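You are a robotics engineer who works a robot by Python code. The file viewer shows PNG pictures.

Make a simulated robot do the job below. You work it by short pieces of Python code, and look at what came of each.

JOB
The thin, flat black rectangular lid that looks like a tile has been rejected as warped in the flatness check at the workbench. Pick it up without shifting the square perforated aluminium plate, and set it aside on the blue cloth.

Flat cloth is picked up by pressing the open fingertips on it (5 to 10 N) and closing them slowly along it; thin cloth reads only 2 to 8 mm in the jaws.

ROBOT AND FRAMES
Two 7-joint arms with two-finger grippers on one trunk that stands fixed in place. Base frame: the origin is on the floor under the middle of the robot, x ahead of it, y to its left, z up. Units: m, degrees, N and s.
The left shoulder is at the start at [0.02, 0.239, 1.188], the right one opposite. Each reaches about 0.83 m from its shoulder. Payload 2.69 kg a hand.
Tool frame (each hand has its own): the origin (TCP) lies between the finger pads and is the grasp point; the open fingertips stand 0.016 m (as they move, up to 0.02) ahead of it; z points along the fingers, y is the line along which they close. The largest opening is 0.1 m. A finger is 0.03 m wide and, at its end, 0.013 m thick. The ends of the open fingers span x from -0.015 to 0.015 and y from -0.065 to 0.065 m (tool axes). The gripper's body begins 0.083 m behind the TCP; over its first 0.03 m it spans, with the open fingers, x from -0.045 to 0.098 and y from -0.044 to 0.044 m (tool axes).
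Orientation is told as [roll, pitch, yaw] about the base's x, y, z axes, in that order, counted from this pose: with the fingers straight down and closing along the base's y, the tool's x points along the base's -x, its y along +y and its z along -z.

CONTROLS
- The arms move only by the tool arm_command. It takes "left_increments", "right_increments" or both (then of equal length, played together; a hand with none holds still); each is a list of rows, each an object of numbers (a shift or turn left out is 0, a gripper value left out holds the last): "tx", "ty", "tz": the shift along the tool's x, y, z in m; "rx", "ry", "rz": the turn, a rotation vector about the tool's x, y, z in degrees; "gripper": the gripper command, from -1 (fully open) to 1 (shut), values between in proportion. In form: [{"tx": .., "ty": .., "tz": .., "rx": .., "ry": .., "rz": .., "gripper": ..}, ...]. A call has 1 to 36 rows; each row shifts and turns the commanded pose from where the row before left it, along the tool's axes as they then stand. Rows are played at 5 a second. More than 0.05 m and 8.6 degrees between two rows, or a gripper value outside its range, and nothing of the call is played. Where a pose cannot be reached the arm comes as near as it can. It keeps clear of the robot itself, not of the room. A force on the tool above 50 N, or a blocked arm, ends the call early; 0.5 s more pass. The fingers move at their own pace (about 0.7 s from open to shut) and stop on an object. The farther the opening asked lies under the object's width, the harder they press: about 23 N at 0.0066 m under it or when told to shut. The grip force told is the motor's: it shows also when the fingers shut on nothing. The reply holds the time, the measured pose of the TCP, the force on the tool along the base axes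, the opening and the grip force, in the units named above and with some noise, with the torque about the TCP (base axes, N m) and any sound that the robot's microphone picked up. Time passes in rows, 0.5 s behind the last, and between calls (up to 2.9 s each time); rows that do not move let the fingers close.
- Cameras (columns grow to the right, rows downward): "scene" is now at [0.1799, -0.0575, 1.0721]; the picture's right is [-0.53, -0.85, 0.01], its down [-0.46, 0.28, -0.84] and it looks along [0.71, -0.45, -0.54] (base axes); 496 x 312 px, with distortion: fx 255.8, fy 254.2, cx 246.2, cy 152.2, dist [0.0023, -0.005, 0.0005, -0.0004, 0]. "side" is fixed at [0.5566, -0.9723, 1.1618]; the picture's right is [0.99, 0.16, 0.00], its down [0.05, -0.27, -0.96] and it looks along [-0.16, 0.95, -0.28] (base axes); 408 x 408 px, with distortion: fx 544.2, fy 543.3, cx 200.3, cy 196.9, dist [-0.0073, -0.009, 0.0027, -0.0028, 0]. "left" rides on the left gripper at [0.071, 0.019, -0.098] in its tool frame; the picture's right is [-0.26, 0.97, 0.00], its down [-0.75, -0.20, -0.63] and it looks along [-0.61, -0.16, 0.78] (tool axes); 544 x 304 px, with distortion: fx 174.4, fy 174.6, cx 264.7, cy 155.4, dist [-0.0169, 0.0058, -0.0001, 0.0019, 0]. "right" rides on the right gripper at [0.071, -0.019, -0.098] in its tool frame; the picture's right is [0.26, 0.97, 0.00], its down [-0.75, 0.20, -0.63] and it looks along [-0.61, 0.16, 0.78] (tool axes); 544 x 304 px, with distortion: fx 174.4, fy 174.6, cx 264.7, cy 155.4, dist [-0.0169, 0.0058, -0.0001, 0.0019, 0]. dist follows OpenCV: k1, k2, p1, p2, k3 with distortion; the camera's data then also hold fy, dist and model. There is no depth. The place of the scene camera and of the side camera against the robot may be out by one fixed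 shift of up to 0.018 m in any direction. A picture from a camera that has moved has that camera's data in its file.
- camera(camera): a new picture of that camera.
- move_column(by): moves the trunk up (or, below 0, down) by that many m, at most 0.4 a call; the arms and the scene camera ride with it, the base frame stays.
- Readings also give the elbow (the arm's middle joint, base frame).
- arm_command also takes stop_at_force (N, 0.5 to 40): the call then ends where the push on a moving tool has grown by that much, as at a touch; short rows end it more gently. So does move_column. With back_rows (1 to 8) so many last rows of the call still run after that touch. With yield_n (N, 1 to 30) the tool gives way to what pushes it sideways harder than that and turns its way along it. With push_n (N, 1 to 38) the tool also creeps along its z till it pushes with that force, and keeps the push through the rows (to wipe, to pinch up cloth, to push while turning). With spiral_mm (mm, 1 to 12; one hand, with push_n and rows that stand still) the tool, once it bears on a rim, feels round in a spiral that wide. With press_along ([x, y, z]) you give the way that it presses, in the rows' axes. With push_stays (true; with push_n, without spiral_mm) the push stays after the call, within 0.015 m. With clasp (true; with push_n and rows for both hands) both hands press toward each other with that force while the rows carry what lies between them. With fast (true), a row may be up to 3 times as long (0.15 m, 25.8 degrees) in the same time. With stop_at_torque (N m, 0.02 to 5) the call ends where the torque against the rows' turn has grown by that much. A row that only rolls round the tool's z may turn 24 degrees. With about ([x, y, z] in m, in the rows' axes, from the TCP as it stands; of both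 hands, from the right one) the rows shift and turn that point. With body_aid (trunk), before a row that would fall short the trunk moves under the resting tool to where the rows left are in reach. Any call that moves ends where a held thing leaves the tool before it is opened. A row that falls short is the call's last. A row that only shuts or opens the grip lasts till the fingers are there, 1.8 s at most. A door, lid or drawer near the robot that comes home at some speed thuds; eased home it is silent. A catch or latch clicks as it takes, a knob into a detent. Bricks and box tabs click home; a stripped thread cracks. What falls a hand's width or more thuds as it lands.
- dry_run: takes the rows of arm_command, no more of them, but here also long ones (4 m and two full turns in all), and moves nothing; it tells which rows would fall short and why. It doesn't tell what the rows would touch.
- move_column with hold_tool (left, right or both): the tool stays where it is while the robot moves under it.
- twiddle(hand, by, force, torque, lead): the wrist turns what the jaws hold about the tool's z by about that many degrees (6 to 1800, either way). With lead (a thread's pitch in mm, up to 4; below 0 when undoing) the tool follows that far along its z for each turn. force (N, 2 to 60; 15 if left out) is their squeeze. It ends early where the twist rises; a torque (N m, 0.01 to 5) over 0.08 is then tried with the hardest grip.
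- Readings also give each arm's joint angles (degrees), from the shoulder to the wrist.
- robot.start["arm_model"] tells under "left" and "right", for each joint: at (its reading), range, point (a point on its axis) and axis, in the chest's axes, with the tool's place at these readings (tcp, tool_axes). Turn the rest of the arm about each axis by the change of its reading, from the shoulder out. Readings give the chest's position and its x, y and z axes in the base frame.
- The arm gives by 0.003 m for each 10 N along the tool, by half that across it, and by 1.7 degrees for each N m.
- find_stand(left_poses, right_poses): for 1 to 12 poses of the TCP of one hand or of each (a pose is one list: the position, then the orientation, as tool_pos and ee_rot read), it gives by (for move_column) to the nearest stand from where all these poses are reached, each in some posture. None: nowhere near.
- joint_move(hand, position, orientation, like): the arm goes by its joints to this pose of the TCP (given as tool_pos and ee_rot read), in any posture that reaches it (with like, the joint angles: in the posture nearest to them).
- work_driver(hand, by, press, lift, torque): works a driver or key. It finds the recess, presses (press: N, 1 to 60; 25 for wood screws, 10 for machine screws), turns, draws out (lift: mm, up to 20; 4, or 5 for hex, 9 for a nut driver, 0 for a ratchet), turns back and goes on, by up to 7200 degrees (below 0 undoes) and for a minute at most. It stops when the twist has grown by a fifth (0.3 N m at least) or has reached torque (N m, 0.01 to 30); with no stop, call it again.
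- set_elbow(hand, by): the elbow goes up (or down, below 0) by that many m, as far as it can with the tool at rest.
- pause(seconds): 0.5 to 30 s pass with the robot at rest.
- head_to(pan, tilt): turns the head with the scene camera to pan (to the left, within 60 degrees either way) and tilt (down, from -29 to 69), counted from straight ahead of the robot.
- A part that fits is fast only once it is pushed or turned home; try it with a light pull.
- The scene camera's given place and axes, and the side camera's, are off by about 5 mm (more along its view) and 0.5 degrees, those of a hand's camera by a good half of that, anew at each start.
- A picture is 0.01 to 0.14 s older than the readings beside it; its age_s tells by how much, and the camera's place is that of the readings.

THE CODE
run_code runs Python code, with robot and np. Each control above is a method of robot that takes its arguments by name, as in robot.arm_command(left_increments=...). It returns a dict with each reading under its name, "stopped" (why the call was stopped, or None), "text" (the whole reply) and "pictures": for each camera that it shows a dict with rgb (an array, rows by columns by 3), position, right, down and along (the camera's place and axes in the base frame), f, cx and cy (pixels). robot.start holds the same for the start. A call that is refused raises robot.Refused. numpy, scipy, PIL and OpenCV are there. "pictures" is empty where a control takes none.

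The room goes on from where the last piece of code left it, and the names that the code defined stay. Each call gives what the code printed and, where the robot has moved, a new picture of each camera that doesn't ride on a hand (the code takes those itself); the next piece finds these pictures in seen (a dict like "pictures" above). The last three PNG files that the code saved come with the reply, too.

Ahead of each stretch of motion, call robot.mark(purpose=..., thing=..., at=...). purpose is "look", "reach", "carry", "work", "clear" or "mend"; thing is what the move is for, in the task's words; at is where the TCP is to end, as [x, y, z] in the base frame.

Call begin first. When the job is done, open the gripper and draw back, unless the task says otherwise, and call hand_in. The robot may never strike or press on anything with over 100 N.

Request:
begin()

```text
The code runs in /workdir/runs/start0.
time_s: 0.0
left_tool_pos: [0.4306, 0.0014, 1.0589]
left_ee_rot: [0.1, 0.1, 0.0]
left_ft_force: [0.2, 0.1, -0.4]
left_torque: [0.01, 0.03, 0.0]
left_finger_gap: 0.1
left_grasp_force: 0.1
left_joint angles: [144.6, -9.1, 35.2, 94.6, -17.7, -51.8, 45.0]
left_elbow: [0.2243, 0.1736, 1.4312]
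right_tool_pos: [0.3369, -0.4435, 1.0852]
right_ee_rot: [0.1, 0.1, 0.0]
right_ft_force: [-0.5, -0.2, 0.5]
right_torque: [0.0, 0.02, 0.0]
right_finger_gap: 0.0999
right_grasp_force: 0.0
right_joint angles: [169.7, 17.8, -28.7, 116.8, -13.5, -45.4, -22.5]
right_elbow: [0.1013, -0.3493, 1.4813]
trunk travel left (down, up): [-0.415, 0.275]
chest position: [0.0211, 0.0002, 1.1884]
chest axes: [[0.9999, -0.0001, -0.0172], [0.0001, 1.0, 0.0001], [0.0172, -0.0001, 0.9999]]
head pan, tilt: [-32.1, 31.9]
at 0 s; pictures: scene, side
```

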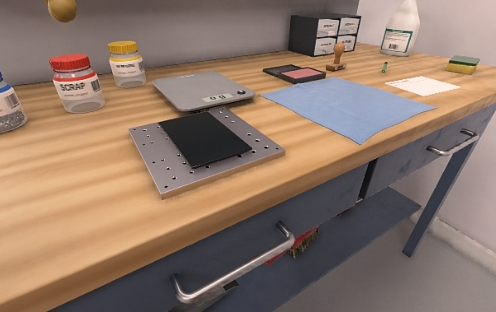

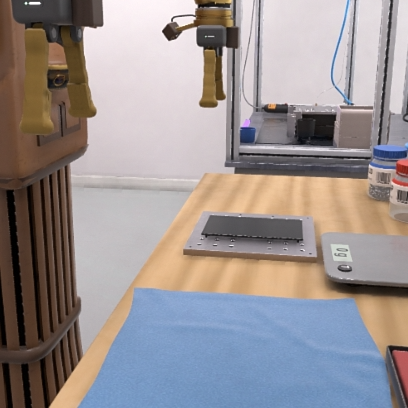

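```python
from PIL import Image
import cv2, json
print(robot.start.keys())
print(robot.start['arm_model'])
pics={}
for c in ['scene','side','left','right']:
    r=robot.camera(camera=c)
    p=r['pictures'][c]; pics[c]=p
    print(c,{k:v for k,v in p.items() if k!='rgb'})
def up(p,name,box=None,s=3):
    im=Image.fromarray(p['rgb'] if isinstance(p,dict) else p)
    if box: im=im.crop(box)
    im.resize((im.width*s,im.height*s),Image.BICUBIC).save(name)
up(pics['scene'],'a.png',(110,80,310,210),6)
up(pics['side'],'b.png',(170,190,330,280),8)
Image.fromarray(np.vstack([pics['left']['rgb'],pics['right']['rgb']])).resize((1088,1216),Image.BICUBIC).save('c.png')
```

```text
dict_keys(['stopped', 'text', 'time_s', 'left_tool_pos', 'left_ee_rot', 'left_ft_force', 'left_torque', 'left_finger_gap', 'left_grasp_force', 'left_joint angles', 'left_elbow', 'right_tool_pos', 'right_ee_rot', 'right_ft_force', 'right_torque', 'right_finger_gap', 'right_grasp_force', 'right_joint angles', 'right_elbow', 'trunk travel left (down, up)', 'chest position', 'chest axes', 'head pan, tilt', 'pictures', 'arm_model'])
{'left': {'at': [144.6, -9.07, 35.16, 94.62, -17.7, -51.78, 44.99], 'range': [[-66.0, 170.0], [-23.0, 147.0], [-147.0, 147.0], [2.0, 144.0], [-164.0, 164.0], [-115.0, 115.0], [-172.0, 172.0]], 'point': [[-0.0005, 0.1699, 0.0004], [-0.0005, 0.2389, 0.0004], [0.0535, 0.2236, 0.0792], [0.1979, 0.1713, 0.2472], [0.2707, 0.1125, 0.2127], [0.3873, 0.0003, 0.0911], [0.3892, 0.0005, 0.0362]], 'axis': [[0.0, -1.0, 0.0001], [-0.825, 0.0, 0.5652], [-0.5581, 0.1576, -0.8147], [0.5479, 0.8073, -0.2192], [-0.5762, 0.5542, 0.6008], [-0.7064, -0.7074, -0.025], [-0.0335, -0.0019, 0.9994]], 'slides': [False, False, False, False, False, False, False], 'tcp': [0.3942, 0.0007, -0.1137], 'tool_axes': [[-0.9994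, -0.0002, -0.0335], [-0.0003, 1.0, 0.0019], [0.0335, 0.0019, -0.9994]]}, 'right': {'at': [169.7, 17.79, -28.73, 116.85, -13.49, -45.38, -22.47], 'range': [[-66.0, 170.0], [-23.0, 147.0], [-147.0, 147.0], [2.0, 144.0], [-164.0, 164.0], [-115.0, 115.0], [-172.0, 172.0]], 'point': [[-0.0005, -0.1697, 0.0004], [-0.0005, -0.2387, 0.0004], [0.0144, -0.2683, 0.0913], [0.0741, -0.3507, 0.2949], [0.1543, -0.3907, 0.2511], [0.2922, -0.4454, 0.1134], [0.294, -0.4452, 0.0585]], 'axis': [[0.0, -1.0, 0.0001], [0.9868, 0.0, -0.1618], [0.154, -0.3055, 0.9397], [0.5177, 0.835, 0.1866], [0.6813, -0.2704, -0.6802], [-0.3827, -0.9238, -0.0161], [0.0345, 0.0031, -0.9994]], 'slides': [False, False, False, False, False, False, False], 'tcp': [0.2992, -0.4448, -0.0914], 'tool_axes': [[-0.9994, 0.0009, -0.0345], [0.0008, 1.0, 0.0031], [0.0345, 0.0031, -0.9994]]}}
scene {'position': array([ 0.1799, -0.0575,  1.0721]), 'right': array([-0.5317, -0.8469,  0.0091]), 'down': array([-0.4615,  0.2807, -0.8415]), 'along': array([ 0.7101, -0.4516, -0.5401]), 'f': 255.8, 'cx': 246.2, 'cy': 152.2, 'fy': 254.2, 'dist': array([ 0.0023, -0.005 ,  0.0005, -0.0004,  0.    ]), 'model': 'radial', 'age_s': 0.103}
side {'position': array([ 0.5566, -0.9723,  1.1618]), 'right': array([0.9863, 0.1649, 0.    ]), 'down': array([ 0.0457, -0.2732, -0.9609]), 'along': array([-0.1584,  0.9477, -0.277 ]), 'f': 544.2, 'cx': 200.3, 'cy': 196.9, 'fy': 543.3, 'dist': array([-0.0073, -0.009 ,  0.0027, -0.0028,  0.    ]), 'model': 'radial', 'age_s': 0.1}
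left {'position': array([0.3602, 0.0194, 1.1577]), 'right': array([0.2571, 0.9664, 0.001 ]), 'down': array([ 0.751 , -0.2004,  0.629 ]), 'along': array([ 0.6081, -0.161 , -0.7774]), 'f': 174.4, 'cx': 264.7, 'cy': 155.4, 'fy': 174.6, 'dist': array([-0.0169,  0.0058, -0.0001,  0.0019,  0.    ]), 'model': 'radial', 'age_s': 0.092}
right {'position': array([ 0.2647, -0.4646,  1.183 ]), 'right': array([-0.2555,  0.9668,  0.0033]), 'down': array([0.7511, 0.1963, 0.6303]), 'along': array([ 0.6088,  0.1636, -0.7763]), 'f': 174.4, 'cx': 264.7, 'cy': 155.4, 'fy': 174.6, 'dist': array([-0.0169,  0.0058, -0.0001,  0.0019,  0.    ]), 'model': 'radial', 'age_s': 0.096}
at 0 s; pictures: a.png, b.png, c.png
```

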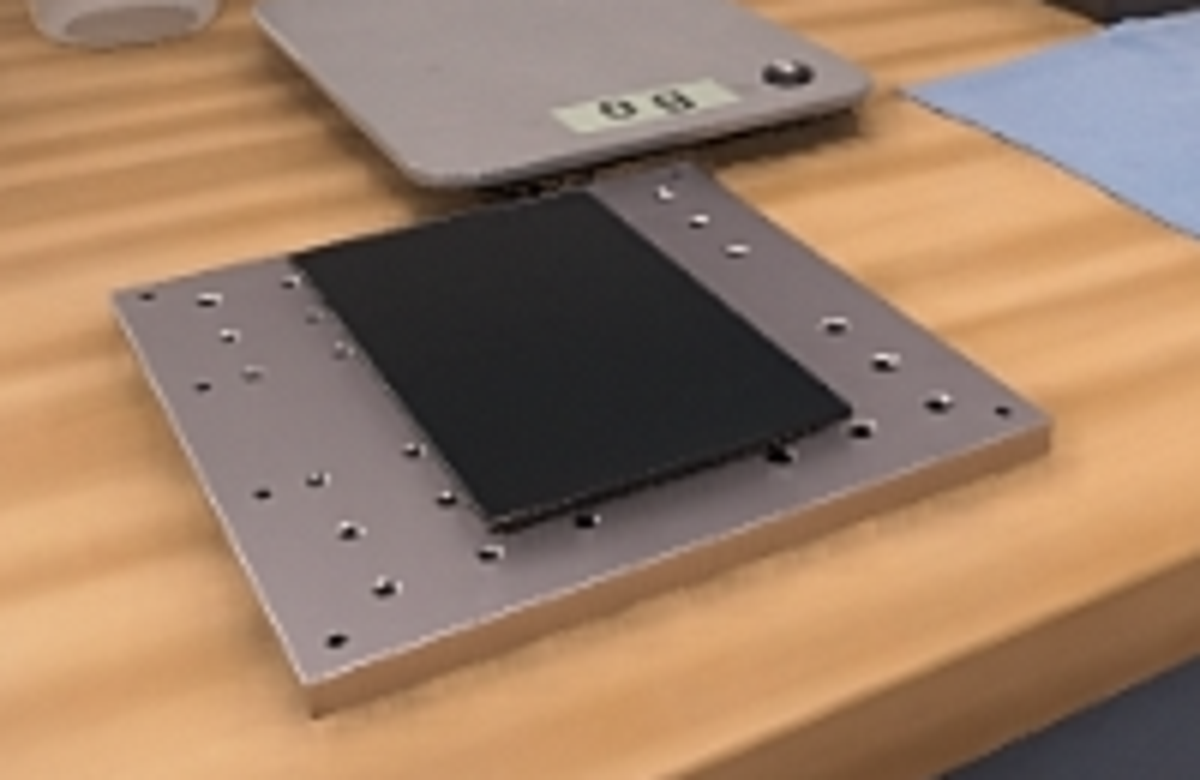

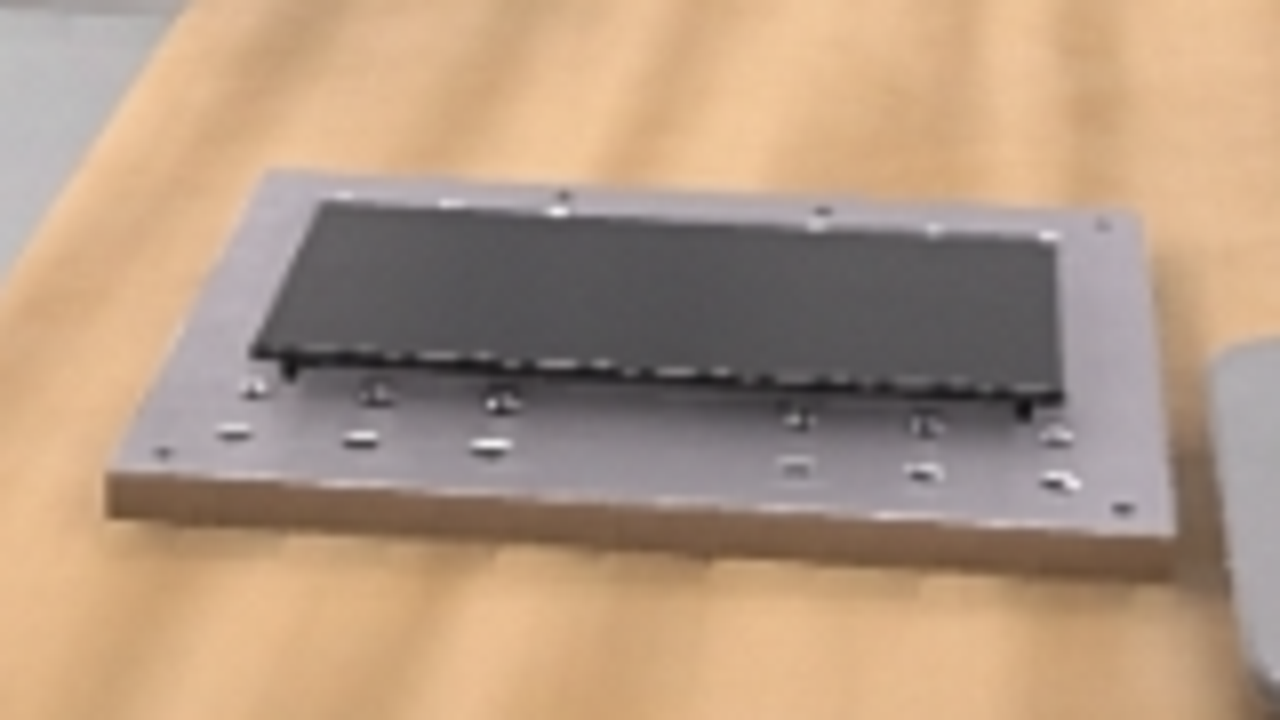

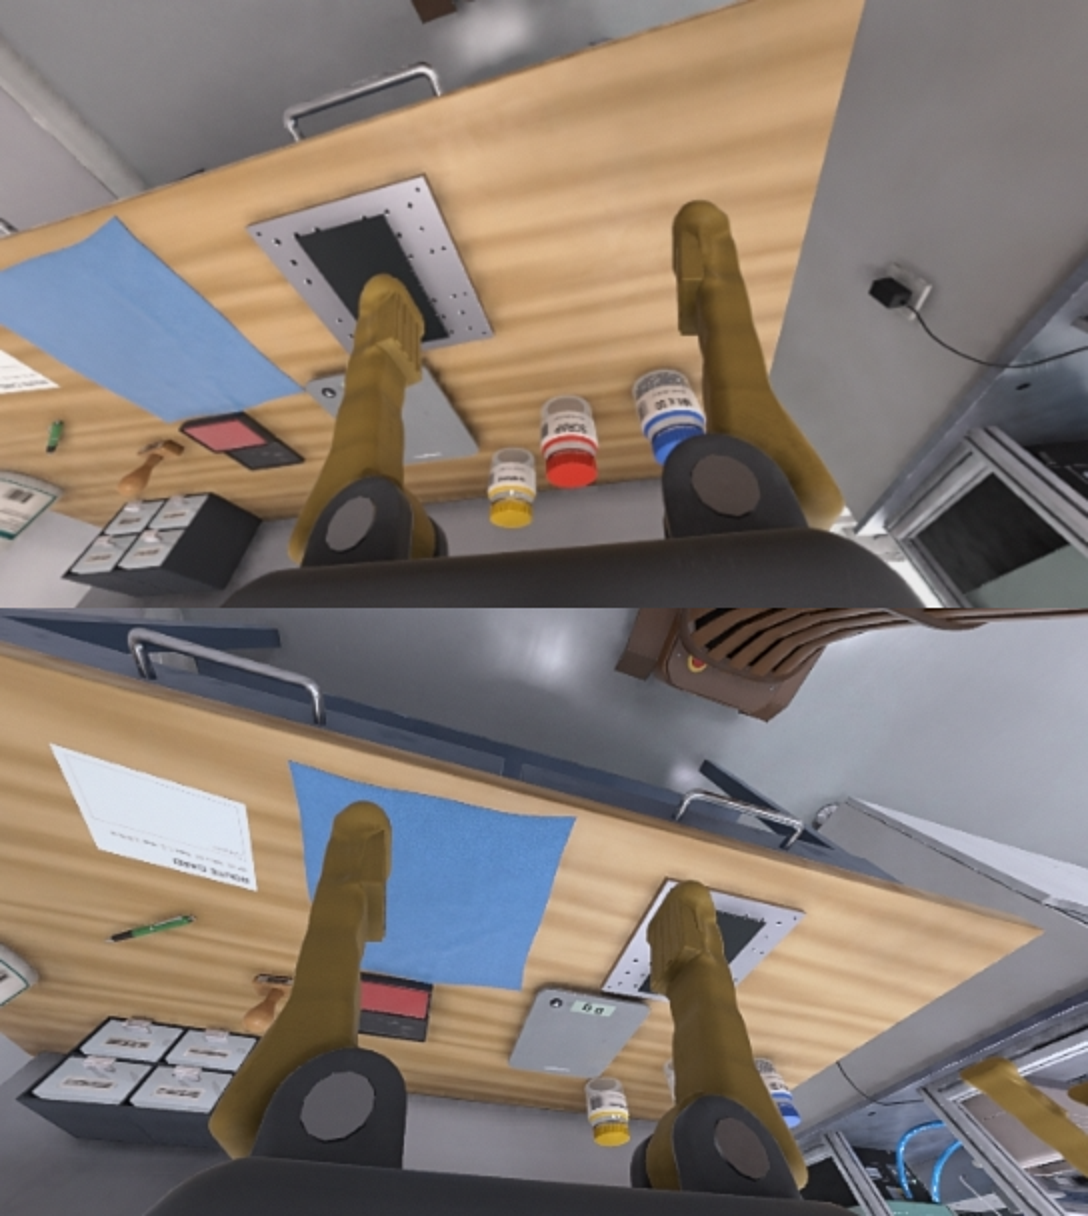

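```python
def ray(p,uv):
    K=np.array([[p['f'],0,p['cx']],[0,p['fy'],p['cy']],[0,0,1]])
    x,y=cv2.undistortPoints(np.array([[uv]],float),K,np.array(p['dist']))[0,0]
    d=x*p['right']+y*p['down']+p['along']
    return np.array(p['position']),d/np.linalg.norm(d)
def proj(p,X):
    X=np.atleast_2d(X)-p['position']
    Y=np.stack([X@p['right'],X@p['down'],X@p['along']],1)
    K=np.array([[p['f'],0,p['cx']],[0,p['fy'],p['cy']],[0,0,1]])
    return cv2.projectPoints(Y,np.zeros(3),np.zeros(3),K,np.array(p['dist']))[0][:,0]
def tri(obs):
    A=np.zeros((3,3));b=np.zeros(3);R=[]
    for p,uv in obs:
        o,d=ray(p,uv);M=np.eye(3)-np.outer(d,d);A+=M;b+=M@o;R.append((o,M))
    X=np.linalg.solve(A,b)
    return X,[round(float(np.linalg.norm(M@(X-o))),4) for o,M in R]
def onz(p,uv,z):
    o,d=ray(p,uv);return o+d*(z-o[2])/d[2]
sc=lambda u,v:(110+(u+.5)/6-.5,80+(v+.5)/6-.5)
sd=lambda u,v:(170+(u+.5)/8-.5,190+(v+.5)/8-.5)
np.set_printoptions(precision=4,suppress=True)
P={'lid_nl':(sc(493,520),sd(323,201)),'lid_nr':(sc(853,406),sd(250,347)),'lid_fr':(sc(587,188),sd(1064,394)),'lid_fl':(sc(289,257),sd(1056,240)),
'pl_nl':(sc(309,686),sd(268,170)),'pl_nr':(sc(1052,417),sd(105,471)),'pl_fr':(sc(692,160),sd(1177,535)),'pl_fl':(sc(110,293),sd(1141,212))}
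for k,(a,b) in P.items(): print(k,*tri([(pics['scene'],a),(pics['side'],b)]))
up(pics['left'],'a.png',(110,75,260,185),8)
up(pics['right'],'b.png',(280,120,420,210),8)
up(pics['scene'],'c.png',None,3)
```

```text
lid_nl [ 0.4322 -0.1378  0.8874] [0.0012, 0.0012]
lid_nr [ 0.4316 -0.2257  0.8873] [0.0012, 0.0012]
lid_fr [ 0.5797 -0.227   0.887 ] [0.0017, 0.0017]
lid_fl [ 0.5794 -0.1377  0.8866] [0.0017, 0.0017]
pl_nl [ 0.4131 -0.0924  0.8785] [0.0018, 0.0018]
pl_nr [ 0.4133 -0.2706  0.8793] [0.0011, 0.0011]
pl_fr [ 0.5983 -0.2723  0.8796] [0.0016, 0.0016]
pl_fl [ 0.5978 -0.0932  0.8791] [0.0017, 0.0017]
at 0 s; pictures: a.png, b.png, c.png
```

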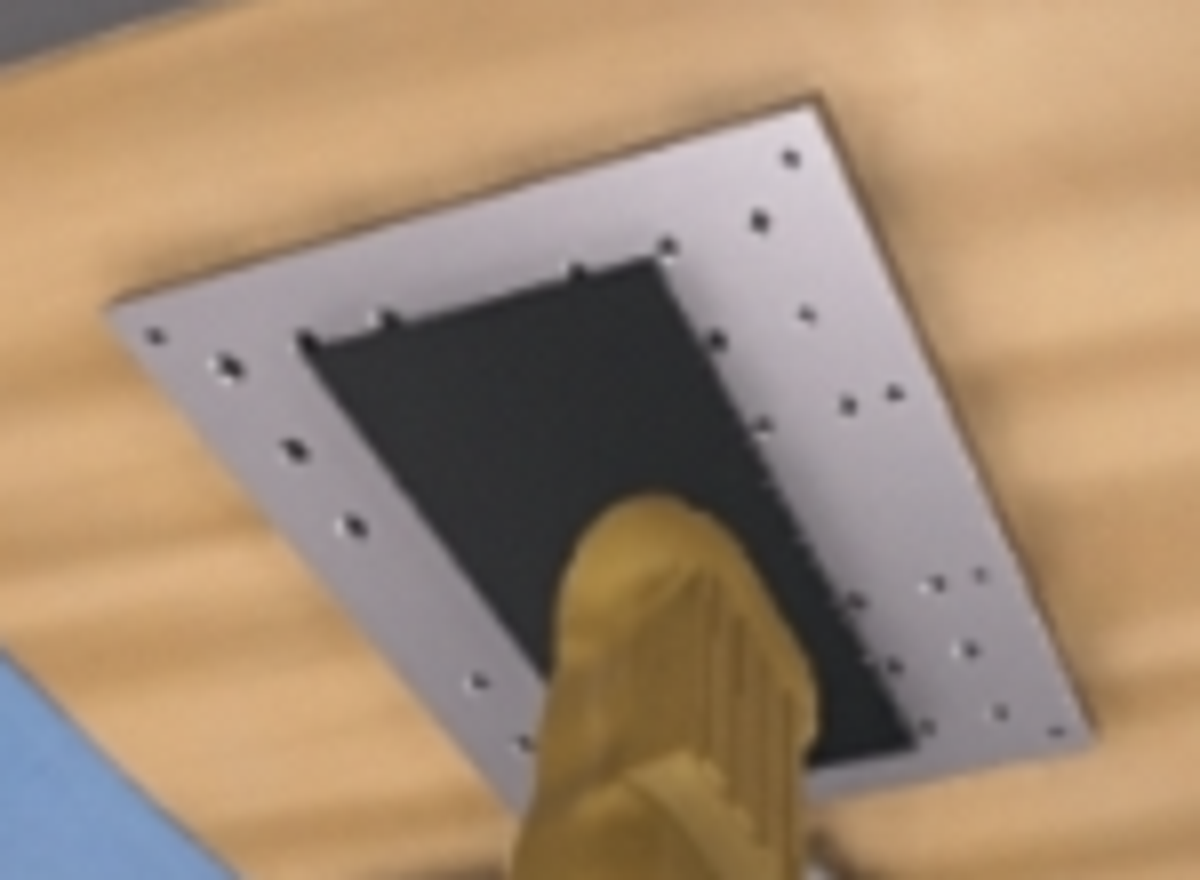

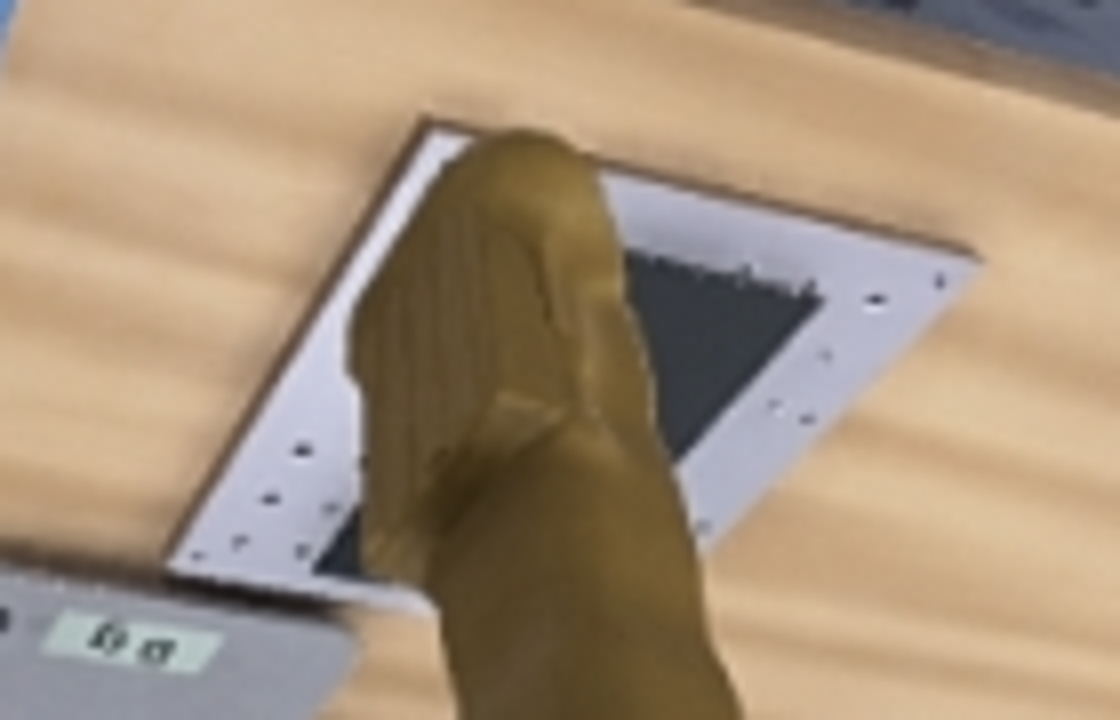

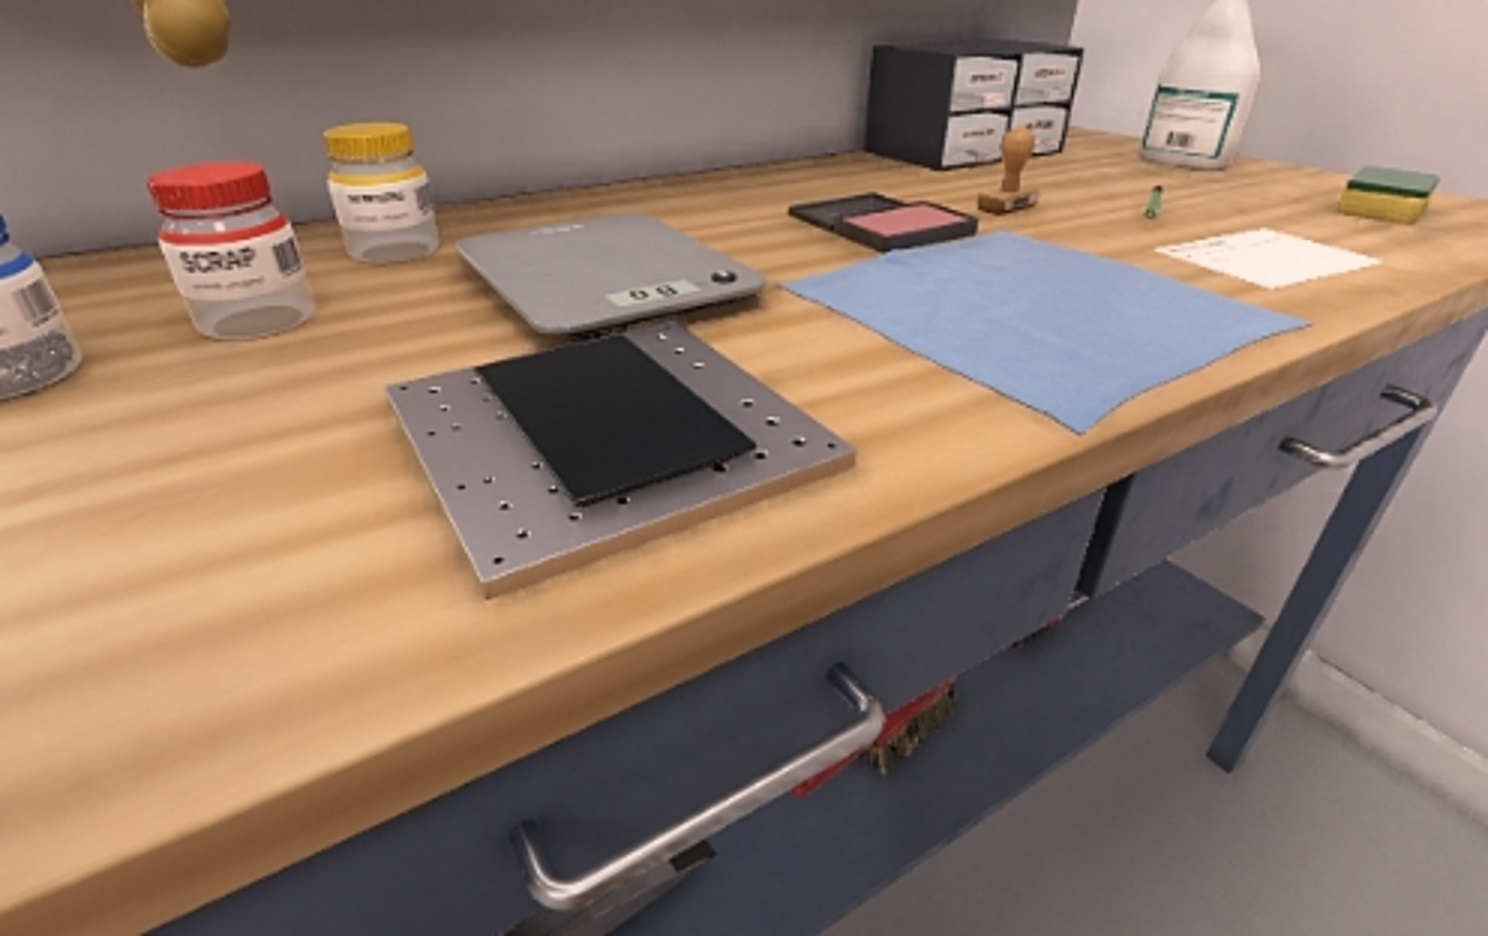

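```python
lf=lambda u,v:(110+(u+.5)/8-.5,75+(v+.5)/8-.5)
rt=lambda u,v:(280+(u+.5)/8-.5,120+(v+.5)/8-.5)
L={'pl_nl':lf(814,103),'pl_nr':lf(103,310),'pl_fl':lf(1092,741),'lid_nl':lf(655,259),'lid_fl':lf(916,748),'lid_nr':lf(303,352)}
R={'pl_nl':rt(985,261),'pl_nr':rt(429,127),'pl_fr':rt(167,572),'lid_nl':rt(826,299),'lid_fr':rt(311,572)}
for k in P:
    if k in L and k in R: print('LR',k,*tri([(pics['left'],L[k]),(pics['right'],R[k])]))
for z in (0.87,0.879):
  for k in P:
    zz=z+(0.008 if 'lid' in k else 0)
    print(z,k, onz(pics['left'],L[k],zz) if k in L else None, onz(pics['right'],R[k],zz) if k in R else None)
# cloth
C={'nl':((1082/3,433/3),(117/2,216/2),(577/2,(817-608)/2)),'fl':((781/3,286/3),(305/2,390/2),(522/2,(989-608)/2)),'nr':((1311/3,324/3),None,(289/2,(760-608)/2)),'fr':((1003/3,231/3),(167/2,422/2),None)}
for k,(a,b,c) in C.items():
    obs=[(pics[n],u) for n,u in zip(['scene','left','right'],(a,b,c)) if u]
    print(k,*tri(obs), onz(pics['scene'],a,0.87))
```

```text
LR lid_nl [ 0.4447 -0.1331  0.8735] [0.0018, 0.0018]
LR pl_nl [ 0.4254 -0.0888  0.8652] [0.0019, 0.0019]
LR pl_nr [ 0.4257 -0.2679  0.8633] [0.0015, 0.0015]
0.87 lid_nl [ 0.4452 -0.1313  0.878 ] [ 0.4401 -0.1384  0.878 ]
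0.87 lid_nr [ 0.444  -0.2184  0.878 ] None
0.87 lid_fr None [ 0.5873 -0.2279  0.878 ]
0.87 lid_fl [ 0.5905 -0.1339  0.878 ] None
0.87 pl_nl [ 0.4263 -0.0875  0.87  ] [ 0.421  -0.0948  0.87  ]
0.87 pl_nr [ 0.4257 -0.2621  0.87  ] [ 0.4208 -0.2721  0.87  ]
0.87 pl_fr None [ 0.6083 -0.2702  0.87  ]
0.87 pl_fl [ 0.6073 -0.0894  0.87  ] None
0.879 lid_nl [ 0.4425 -0.1265  0.887 ] [ 0.4349 -0.148   0.887 ]
0.879 lid_nr [ 0.4413 -0.2107  0.887 ] None
0.879 lid_fr None [ 0.5778 -0.2349  0.887 ]
0.879 lid_fl [ 0.5831 -0.129   0.887 ] None
0.879 pl_nl [ 0.4242 -0.0842  0.879 ] [ 0.4165 -0.1054  0.879 ]
0.879 pl_nr [ 0.4236 -0.2533  0.879 ] [ 0.4163 -0.2777  0.879 ]
0.879 pl_fr None [ 0.5984 -0.2757  0.879 ]
0.879 pl_fl [ 0.5996 -0.086   0.879 ] None
nl [ 0.3824 -0.3875  0.8622] [0.0113, 0.01, 0.0025] [ 0.3727 -0.3902  0.87  ]
fl [ 0.6417 -0.377   0.864 ] [0.0096, 0.0082, 0.0023] [ 0.6309 -0.3804  0.87  ]
nr [ 0.3869 -0.6388  0.8747] [0.0051, 0.0051] [ 0.3856 -0.6499  0.87  ]
fr [ 0.6731 -0.6647  0.852 ] [0.0087, 0.0087] [ 0.6457 -0.6379  0.87  ]
at 0 s; pictures: none, as the robot has not moved
```

```python
from scipy.spatial.transform import Rotation as Rot
R0=np.diag([-1.,1,-1])
def Rof(rpy): return Rot.from_euler('xyz',rpy,degrees=True).as_matrix()@R0
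def rows_path(p0,rpy0,pts,rpy1=None,grip=None):
    Ra=Rof(rpy0);Rb=Rof(rpy1) if rpy1 is not None else Ra
    rv=Rot.from_matrix(Ra.T@Rb).as_rotvec();n=len(pts);rows=[];p=np.array(p0,float);Rc=Ra
    for i,q in enumerate(pts):
        t=Rc.T@(np.array(q)-p);r=np.degrees(rv/n)
        row=dict(tx=t[0],ty=t[1],tz=t[2],rx=r[0],ry=r[1],rz=r[2])
        if grip is not None: row['gripper']=grip
        rows.append({k:float(v) for k,v in row.items()});p=np.array(q);Rc=Rc@Rot.from_rotvec(rv/n).as_matrix()
    return rows
def bez(ctrl,n):
    from math import comb
    c=np.array(ctrl,float);m=len(c)-1
    T=np.linspace(0,1,400);B=sum(comb(m,i)*((1-T)**(m-i)*T**i)[:,None]*c[i] for i in range(m+1))
    s=np.r_[0,np.cumsum(np.linalg.norm(np.diff(B,axis=0),axis=1))]
    u=np.arange(1,n+1)/n;u=(3*u**2-2*u**3)*s[-1]
    return np.stack([np.interp(u,s,B[:,k]) for k in range(3)],1)
st=robot.start
p0=np.array(st['right_tool_pos']);hover=np.array([0.518,-0.178,0.925])
pts=bez([p0,[0.50,-0.205,1.02],hover],14)
rows=rows_path(p0,st['right_ee_rot'],pts,[0,0,-0.5],-1)
print(robot.dry_run(right_increments=rows)['text'])
rows2=rows_path(p0,st['right_ee_rot'],list(pts)+[[0.518,-0.178,0.882],[0.518,-0.178,0.95],[0.525,-0.51,0.95],[0.525,-0.51,0.872],[0.5,-0.51,1.0]],[0,0,-0.5],-1)
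print(robot.dry_run(right_increments=rows2)['text'])
```

```text
every row is in reach
every row is in reach
at 0 s; pictures: scene, side
```

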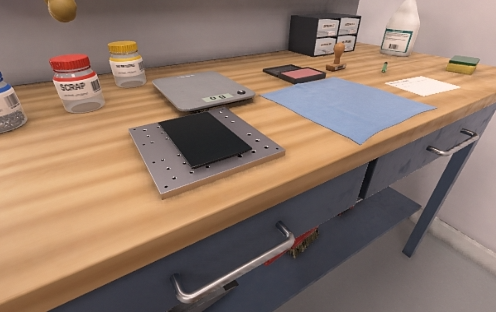

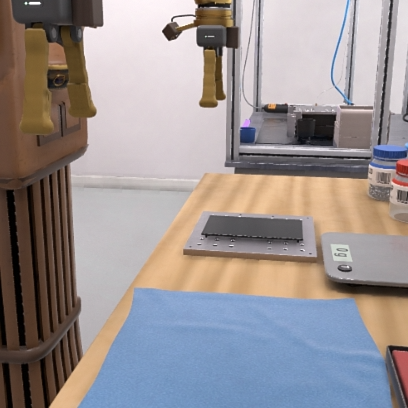

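```python
robot.mark(purpose='reach',thing='the thin black rectangular lid',at=[0.518,-0.178,0.883])
r=robot.arm_command(right_increments=rows)
print(r['text'])
h=robot.camera(camera='right');ph=h['pictures']['right'];print(h['text'])
up(ph,'a.png',None,3)
```

```text
time_s: 4.0
left_tool_pos: [0.4316, 0.0023, 1.0586]
left_ee_rot: [0.2, 0.1, 0.0]
left_ft_force: [-0.5, 0.6, -0.3]
left_torque: [-0.01, -0.01, 0.01]
left_finger_gap: 0.1
left_grasp_force: 0.1
left_joint angles: [144.6, -9.0, 35.1, 94.8, -17.7, -51.7, 44.9]
left_elbow: [0.221, 0.1747, 1.4321]
right_tool_pos: [0.5178, -0.1791, 0.9272]
right_ee_rot: [-0.1, -0.2, -0.6]
right_ft_force: [-0.1, 0.2, -1.0]
right_torque: [0.02, 0.01, 0.02]
right_finger_gap: 0.0999
right_grasp_force: 0.0
right_joint angles: [127.2, -7.5, 2.4, 89.2, 4.2, -36.6, 4.8]
right_elbow: [0.2935, -0.1949, 1.3582]
right joints allow a turn about the tool's z of: [60.0, -220.0]
trunk travel left (down, up): [-0.415, 0.275]
chest position: [0.0212, 0.0002, 1.1885]
chest axes: [[0.9999, -0.0001, -0.0173], [0.0001, 1.0, 0.0], [0.0173, 0.0, 0.9999]]
head pan, tilt: [-32.1, 31.9]
taken
at 4 s; pictures: scene, side, a.png
```

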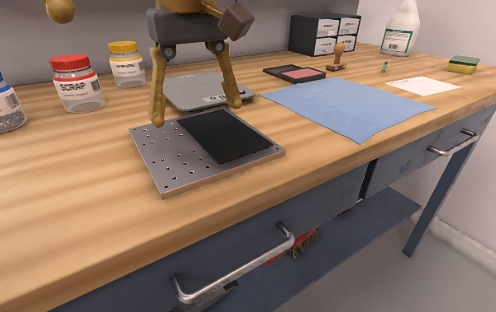

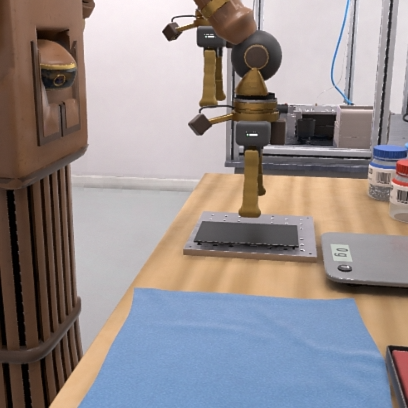

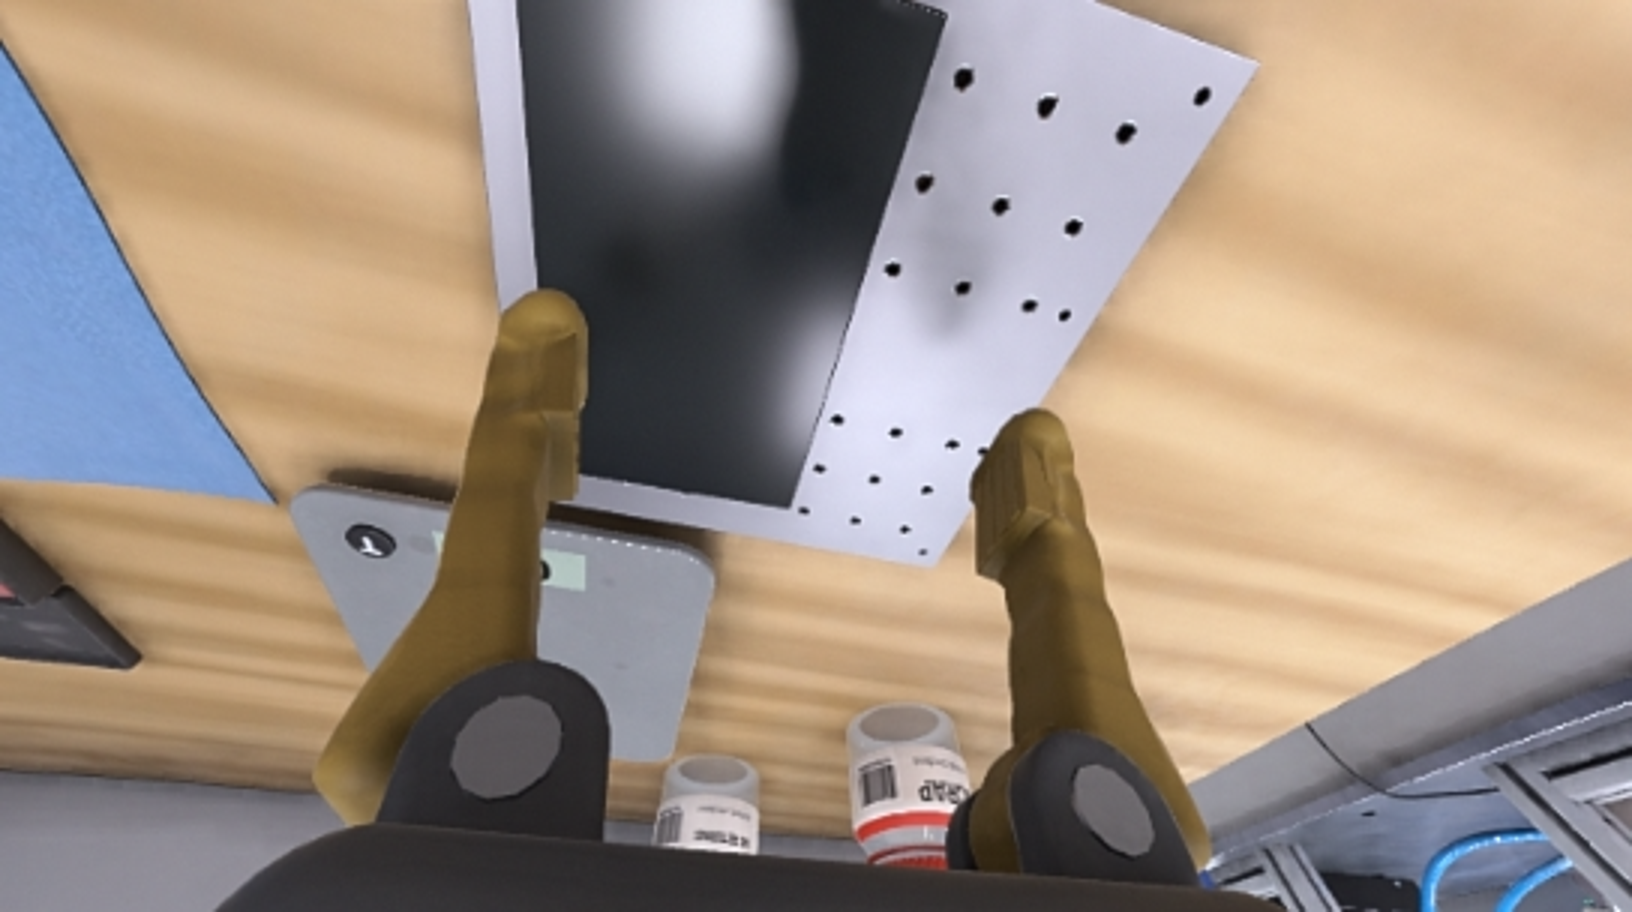

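```python
p2={}
for c in ['scene','side','left','right']:
    q=robot.camera(camera=c);p2[c]=q['pictures'][c]
print(q.keys(),{k:v for k,v in p2['right'].items() if k!='rgb'},{k:v for k,v in ph.items() if k!='rgb'})
up(p2['scene'],'a.png',(110,80,310,210),6)
up(p2['side'],'b.png',(170,190,330,280),8)
up(p2['left'],'c.png',(110,75,260,185),8)
```

```text
dict_keys(['stopped', 'text', 'taken', 'pictures']) {'position': array([ 0.4448, -0.1965,  1.0247]), 'right': array([-0.2472,  0.969 , -0.001 ]), 'down': array([0.7502, 0.1921, 0.6327]), 'along': array([ 0.6132,  0.1556, -0.7744]), 'f': 174.4, 'cx': 264.7, 'cy': 155.4, 'fy': 174.6, 'dist': array([-0.0169,  0.0058, -0.0001,  0.0019,  0.    ]), 'model': 'radial', 'age_s': 0.107} {'position': array([ 0.4448, -0.1965,  1.0247]), 'right': array([-0.2472,  0.969 , -0.001 ]), 'down': array([0.7502, 0.1921, 0.6327]), 'along': array([ 0.6132,  0.1556, -0.7744]), 'f': 174.4, 'cx': 264.7, 'cy': 155.4, 'fy': 174.6, 'dist': array([-0.0169,  0.0058, -0.0001,  0.0019,  0.    ]), 'model': 'radial', 'age_s': 0.107}
at 4 s; pictures: a.png, b.png, c.png
```

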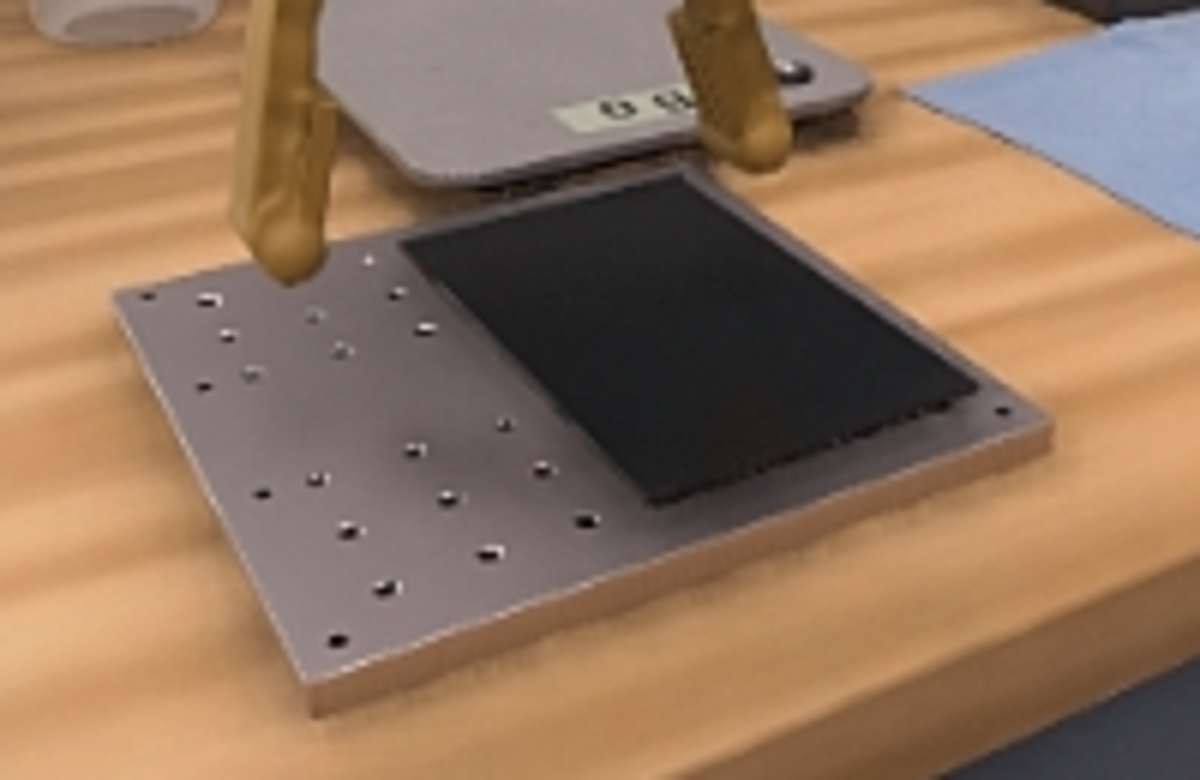

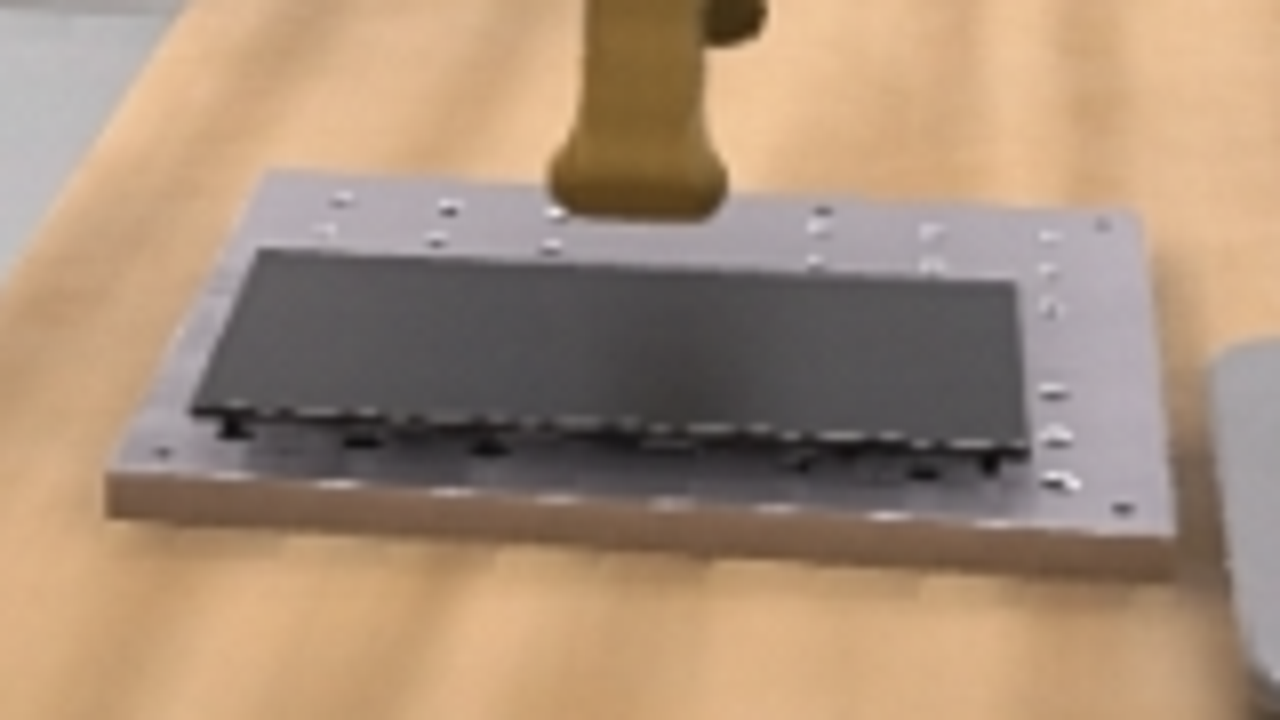

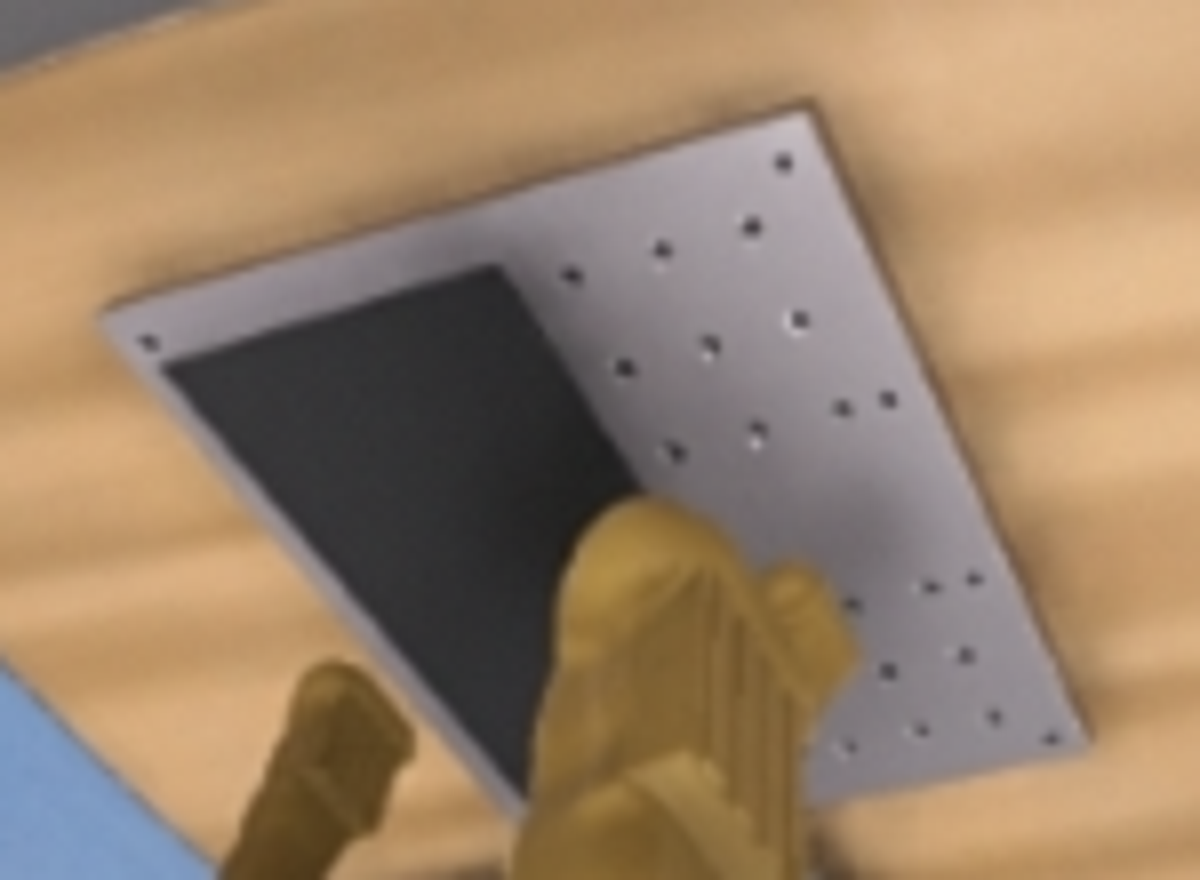

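```python
from scipy.optimize import least_squares
r3=lambda u,v:((u+.5)/3-.5,(v+.5)/3-.5)
O=[]
def add(cam,p,f,d):
    for k,uv in d.items(): O.append((cam,p,k,np.array(f(*uv) if f else uv)))
add('right',ph,r3,dict(cnl=(1202,95),h11=(1126,132),h12=(1046,105),h13=(963,77),h21=(1073,227),h22=(1000,206),h23=(924,183),h31=(1029,305),h32=(962,288),h33=(892,269),s1=(1064,315),h41=(952,444),h42=(895,432),h43=(837,419),h51=(926,490),h52=(874,479),h53=(819,468),h61=(905,529),h62=(855,520),h63=(804,510),cfl=(923,551),pl_nl=(1259,63),pl_fl=(934,567),L_nl=(947,14),L_fl=(790,508)))
add('scene',p2['scene'],sc,dict(cnl=(338,640),h11=(386,587),h12=(489,553),h13=(587,521),h21=(349,531),h22=(448,498),h23=(542,469),h31=(316,480),h32=(414,450),h33=(505,424),s1=(263,493),h41=(252,374),h42=(343,350),h43=(426,329),s2=(204,386),h51=(229,336),h52=(316,316),h53=(397,294),h61=(209,300),h63=(370,260),cfl=(148,296),cnr=(1004,411),pl_nl=(309,686),pl_nr=(1052,417),pl_fr=(692,160),pl_fl=(110,293),L_nl=(651,497),L_nr=(980,384),L_fr=(679,173),L_fl=(398,241)))
add('left',p2['left'],lf,dict(cnl=(784,162),h11=(752,227),h12=(662,250),h13=(571,275),h21=(798,321),h22=(710,346),h23=(625,368),h31=(843,408),h32=(756,434),h33=(675,453),s1=(888,399),h41=(930,587),h42=(852,604),s2=(975,579),h51=(965,656),h52=(888,671),h61=(994,717),h62=(920,731),h63=(848,748),cfl=(1051,738),cnr=(150,343),pl_nl=(807,108),pl_nr=(98,316),pl_fl=(1088,746),L_nl=(499,265),L_nr=(160,369)))
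add('side',p2['side'],sd,dict(h11=(343,200),h21=(448,206),h31=(556,212),h12=(328,231),h22=(437,240),h32=(550,246),h41=(819,227),h51=(932,231),h61=(1049,236),h62=(1049,270),h63=(1050,306),s2=(823,211),cfl=(1103,223),cnr=(163,453),cfr=(1123,509),pl_nl=(268,170),pl_nr=(105,471),pl_fr=(1177,535),pl_fl=(1141,212),L_nl=(260,249),L_nr=(191,405),L_fr=(1030,445),L_fl=(1016,283)))
add('right',pics['right'],rt,dict(pl_nl=(985,261),pl_nr=(429,127),pl_fr=(167,572),cnl=(940,281),h11=(876,301),cfr=(198,555),s1=(808,418)))
names=sorted({o[2] for o in O});cams=['scene','side','left','right']
X0=np.array([tri([(o[1],o[3]) for o in O if o[2]==n])[0] for n in names])
def corr(p,e,shift=np.zeros(3)):
    A=np.stack([p['right'],p['down'],p['along']],1);U,_,V=np.linalg.svd(A);A=U@V
    B=A@Rot.from_rotvec(e[3:]).as_matrix();q=dict(p)
    q.update(position=p['position']+A@e[:3]+shift,right=B[:,0],down=B[:,1],along=B[:,2]);return q
def camof(x,c,p): return corr(p,x[6*cams.index(c):6*cams.index(c)+6],x[24:27] if c in('scene','side') else np.zeros(3))
def res(x):
    X=x[28:].reshape(-1,3);out=[];cache={}
    for c,p,k,uv in O: cache.setdefault(id(p),(c,p,[],[]));cache[id(p)][2].append(names.index(k));cache[id(p)][3].append(uv)
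    for c,p,ii,uv in cache.values(): out+=list(((proj(camof(x,c,p),X[ii])-np.array(uv))/0.35).ravel())
    for i,c in enumerate(cams):
        s=(0.004,0.4) if i<2 else (0.002,0.22)
        out+=list(x[6*i:6*i+3]/s[0])+list(x[6*i+3:6*i+6]/np.radians(s[1]))
    out+=list(x[24:27]/0.011)
    out+=[(X[i,2]-x[27])/0.0003 for i,n in enumerate(names) if not n.startswith('L_')]
    return np.array(out)
x0=np.r_[np.zeros(27),0.866,X0.ravel()]
S=least_squares(res,x0,x_scale=0.001);x=S.x;X=dict(zip(names,x[28:].reshape(-1,3)))
cov=np.linalg.inv(S.jac.T@S.jac);sdv=np.sqrt(np.diag(cov))
print(S.cost,len(S.fun),x[:24].reshape(4,6),x[24:28],sdv[27])
for n in names:
    if n[:2] in('L_','pl'): print(n,X[n],sdv[28:].reshape(-1,3)[names.index(n)])
Lc=np.mean([X[k] for k in('L_nl','L_nr','L_fl','L_fr')],0);print(Lc)
d=X['L_fl']+X['L_fr']-X['L_nl']-X['L_nr'];print(np.degrees(np.arctan2(d[1],d[0])))
cr=camof(x,'right',ph)
for uv in[(517,3),(537,280),(580,476),(947,14),(790,508)]: print(onz(cr,r3(*uv),Lc[2]),onz(ph,r3(*uv),Lc[2]))
# overlay finger-end boxes
tcp=np.array(r['right_tool_pos']);Rt=Rof(r['right_ee_rot'])
def overlay(p,name,box,s,tcp,Rt,g=0.05):
    im=np.array(Image.fromarray(p['rgb']).crop(box).resize(((box[2]-box[0])*s,(box[3]-box[1])*s),Image.BICUBIC))
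    for sg in(-1,1):
        q=np.array([[-.015,sg*g,.016],[.015,sg*g,.016],[.015,sg*(g+.015),.016],[-.015,sg*(g+.015),.016]])
        uv=(proj(p,tcp+q@Rt.T)-box[:2]+.5)*s-.5
        cv2.polylines(im,[np.round(uv).astype(np.int32)],True,(255,0,0),1)
    Image.fromarray(im).save(name)
overlay(camof(x,'scene',p2['scene']),'a.png',(130,60,270,150),8,tcp,Rt)
overlay(camof(x,'side',p2['side']),'b.png',(210,160,300,240),10,tcp,Rt)
overlay(cr,'c.png',(140,70,380,220),6,tcp,Rt)
```

```text
40.473213502027114 277 [[-0.0019 -0.      0.0011 -0.0014 -0.0058  0.0013]
 [-0.0006  0.0008 -0.0008 -0.0016  0.002   0.0008]
 [-0.0007 -0.0007 -0.0043  0.0034 -0.0013 -0.0039]
 [-0.0009  0.0006  0.0038 -0.0024  0.0064  0.0026]] [ 0.0101  0.0001 -0.0087  0.8688] 0.001757924566364639
L_fl [ 0.5837 -0.1629  0.8764] [0.0017 0.0015 0.0018]
L_fr [ 0.5856 -0.2517  0.8768] [0.0017 0.0017 0.0018]
L_nl [ 0.4354 -0.166   0.8763] [0.0015 0.0015 0.0018]
L_nr [ 0.4375 -0.2549  0.8762] [0.0016 0.0017 0.0018]
pl_fl [ 0.6099 -0.0898  0.8687] [0.0017 0.0015 0.0018]
pl_fr [ 0.6105 -0.2686  0.8688] [0.0018 0.0017 0.0018]
pl_nl [ 0.4244 -0.0897  0.8685] [0.0015 0.0015 0.0018]
pl_nr [ 0.4249 -0.268   0.8685] [0.0016 0.0017 0.0018]
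[ 0.5105 -0.2089  0.8764]
1.2358217626276016
[ 0.4559 -0.2541  0.8764] [ 0.4529 -0.2563  0.8764]
[ 0.5157 -0.2529  0.8764] [ 0.5138 -0.2551  0.8764]
[ 0.5867 -0.2413  0.8764] [ 0.5862 -0.2434  0.8764]
[ 0.4354 -0.1659  0.8764] [ 0.4321 -0.1663  0.8764]
[ 0.5836 -0.1629  0.8764] [ 0.5826 -0.1636  0.8764]
at 4 s; pictures: a.png, b.png, c.png
```

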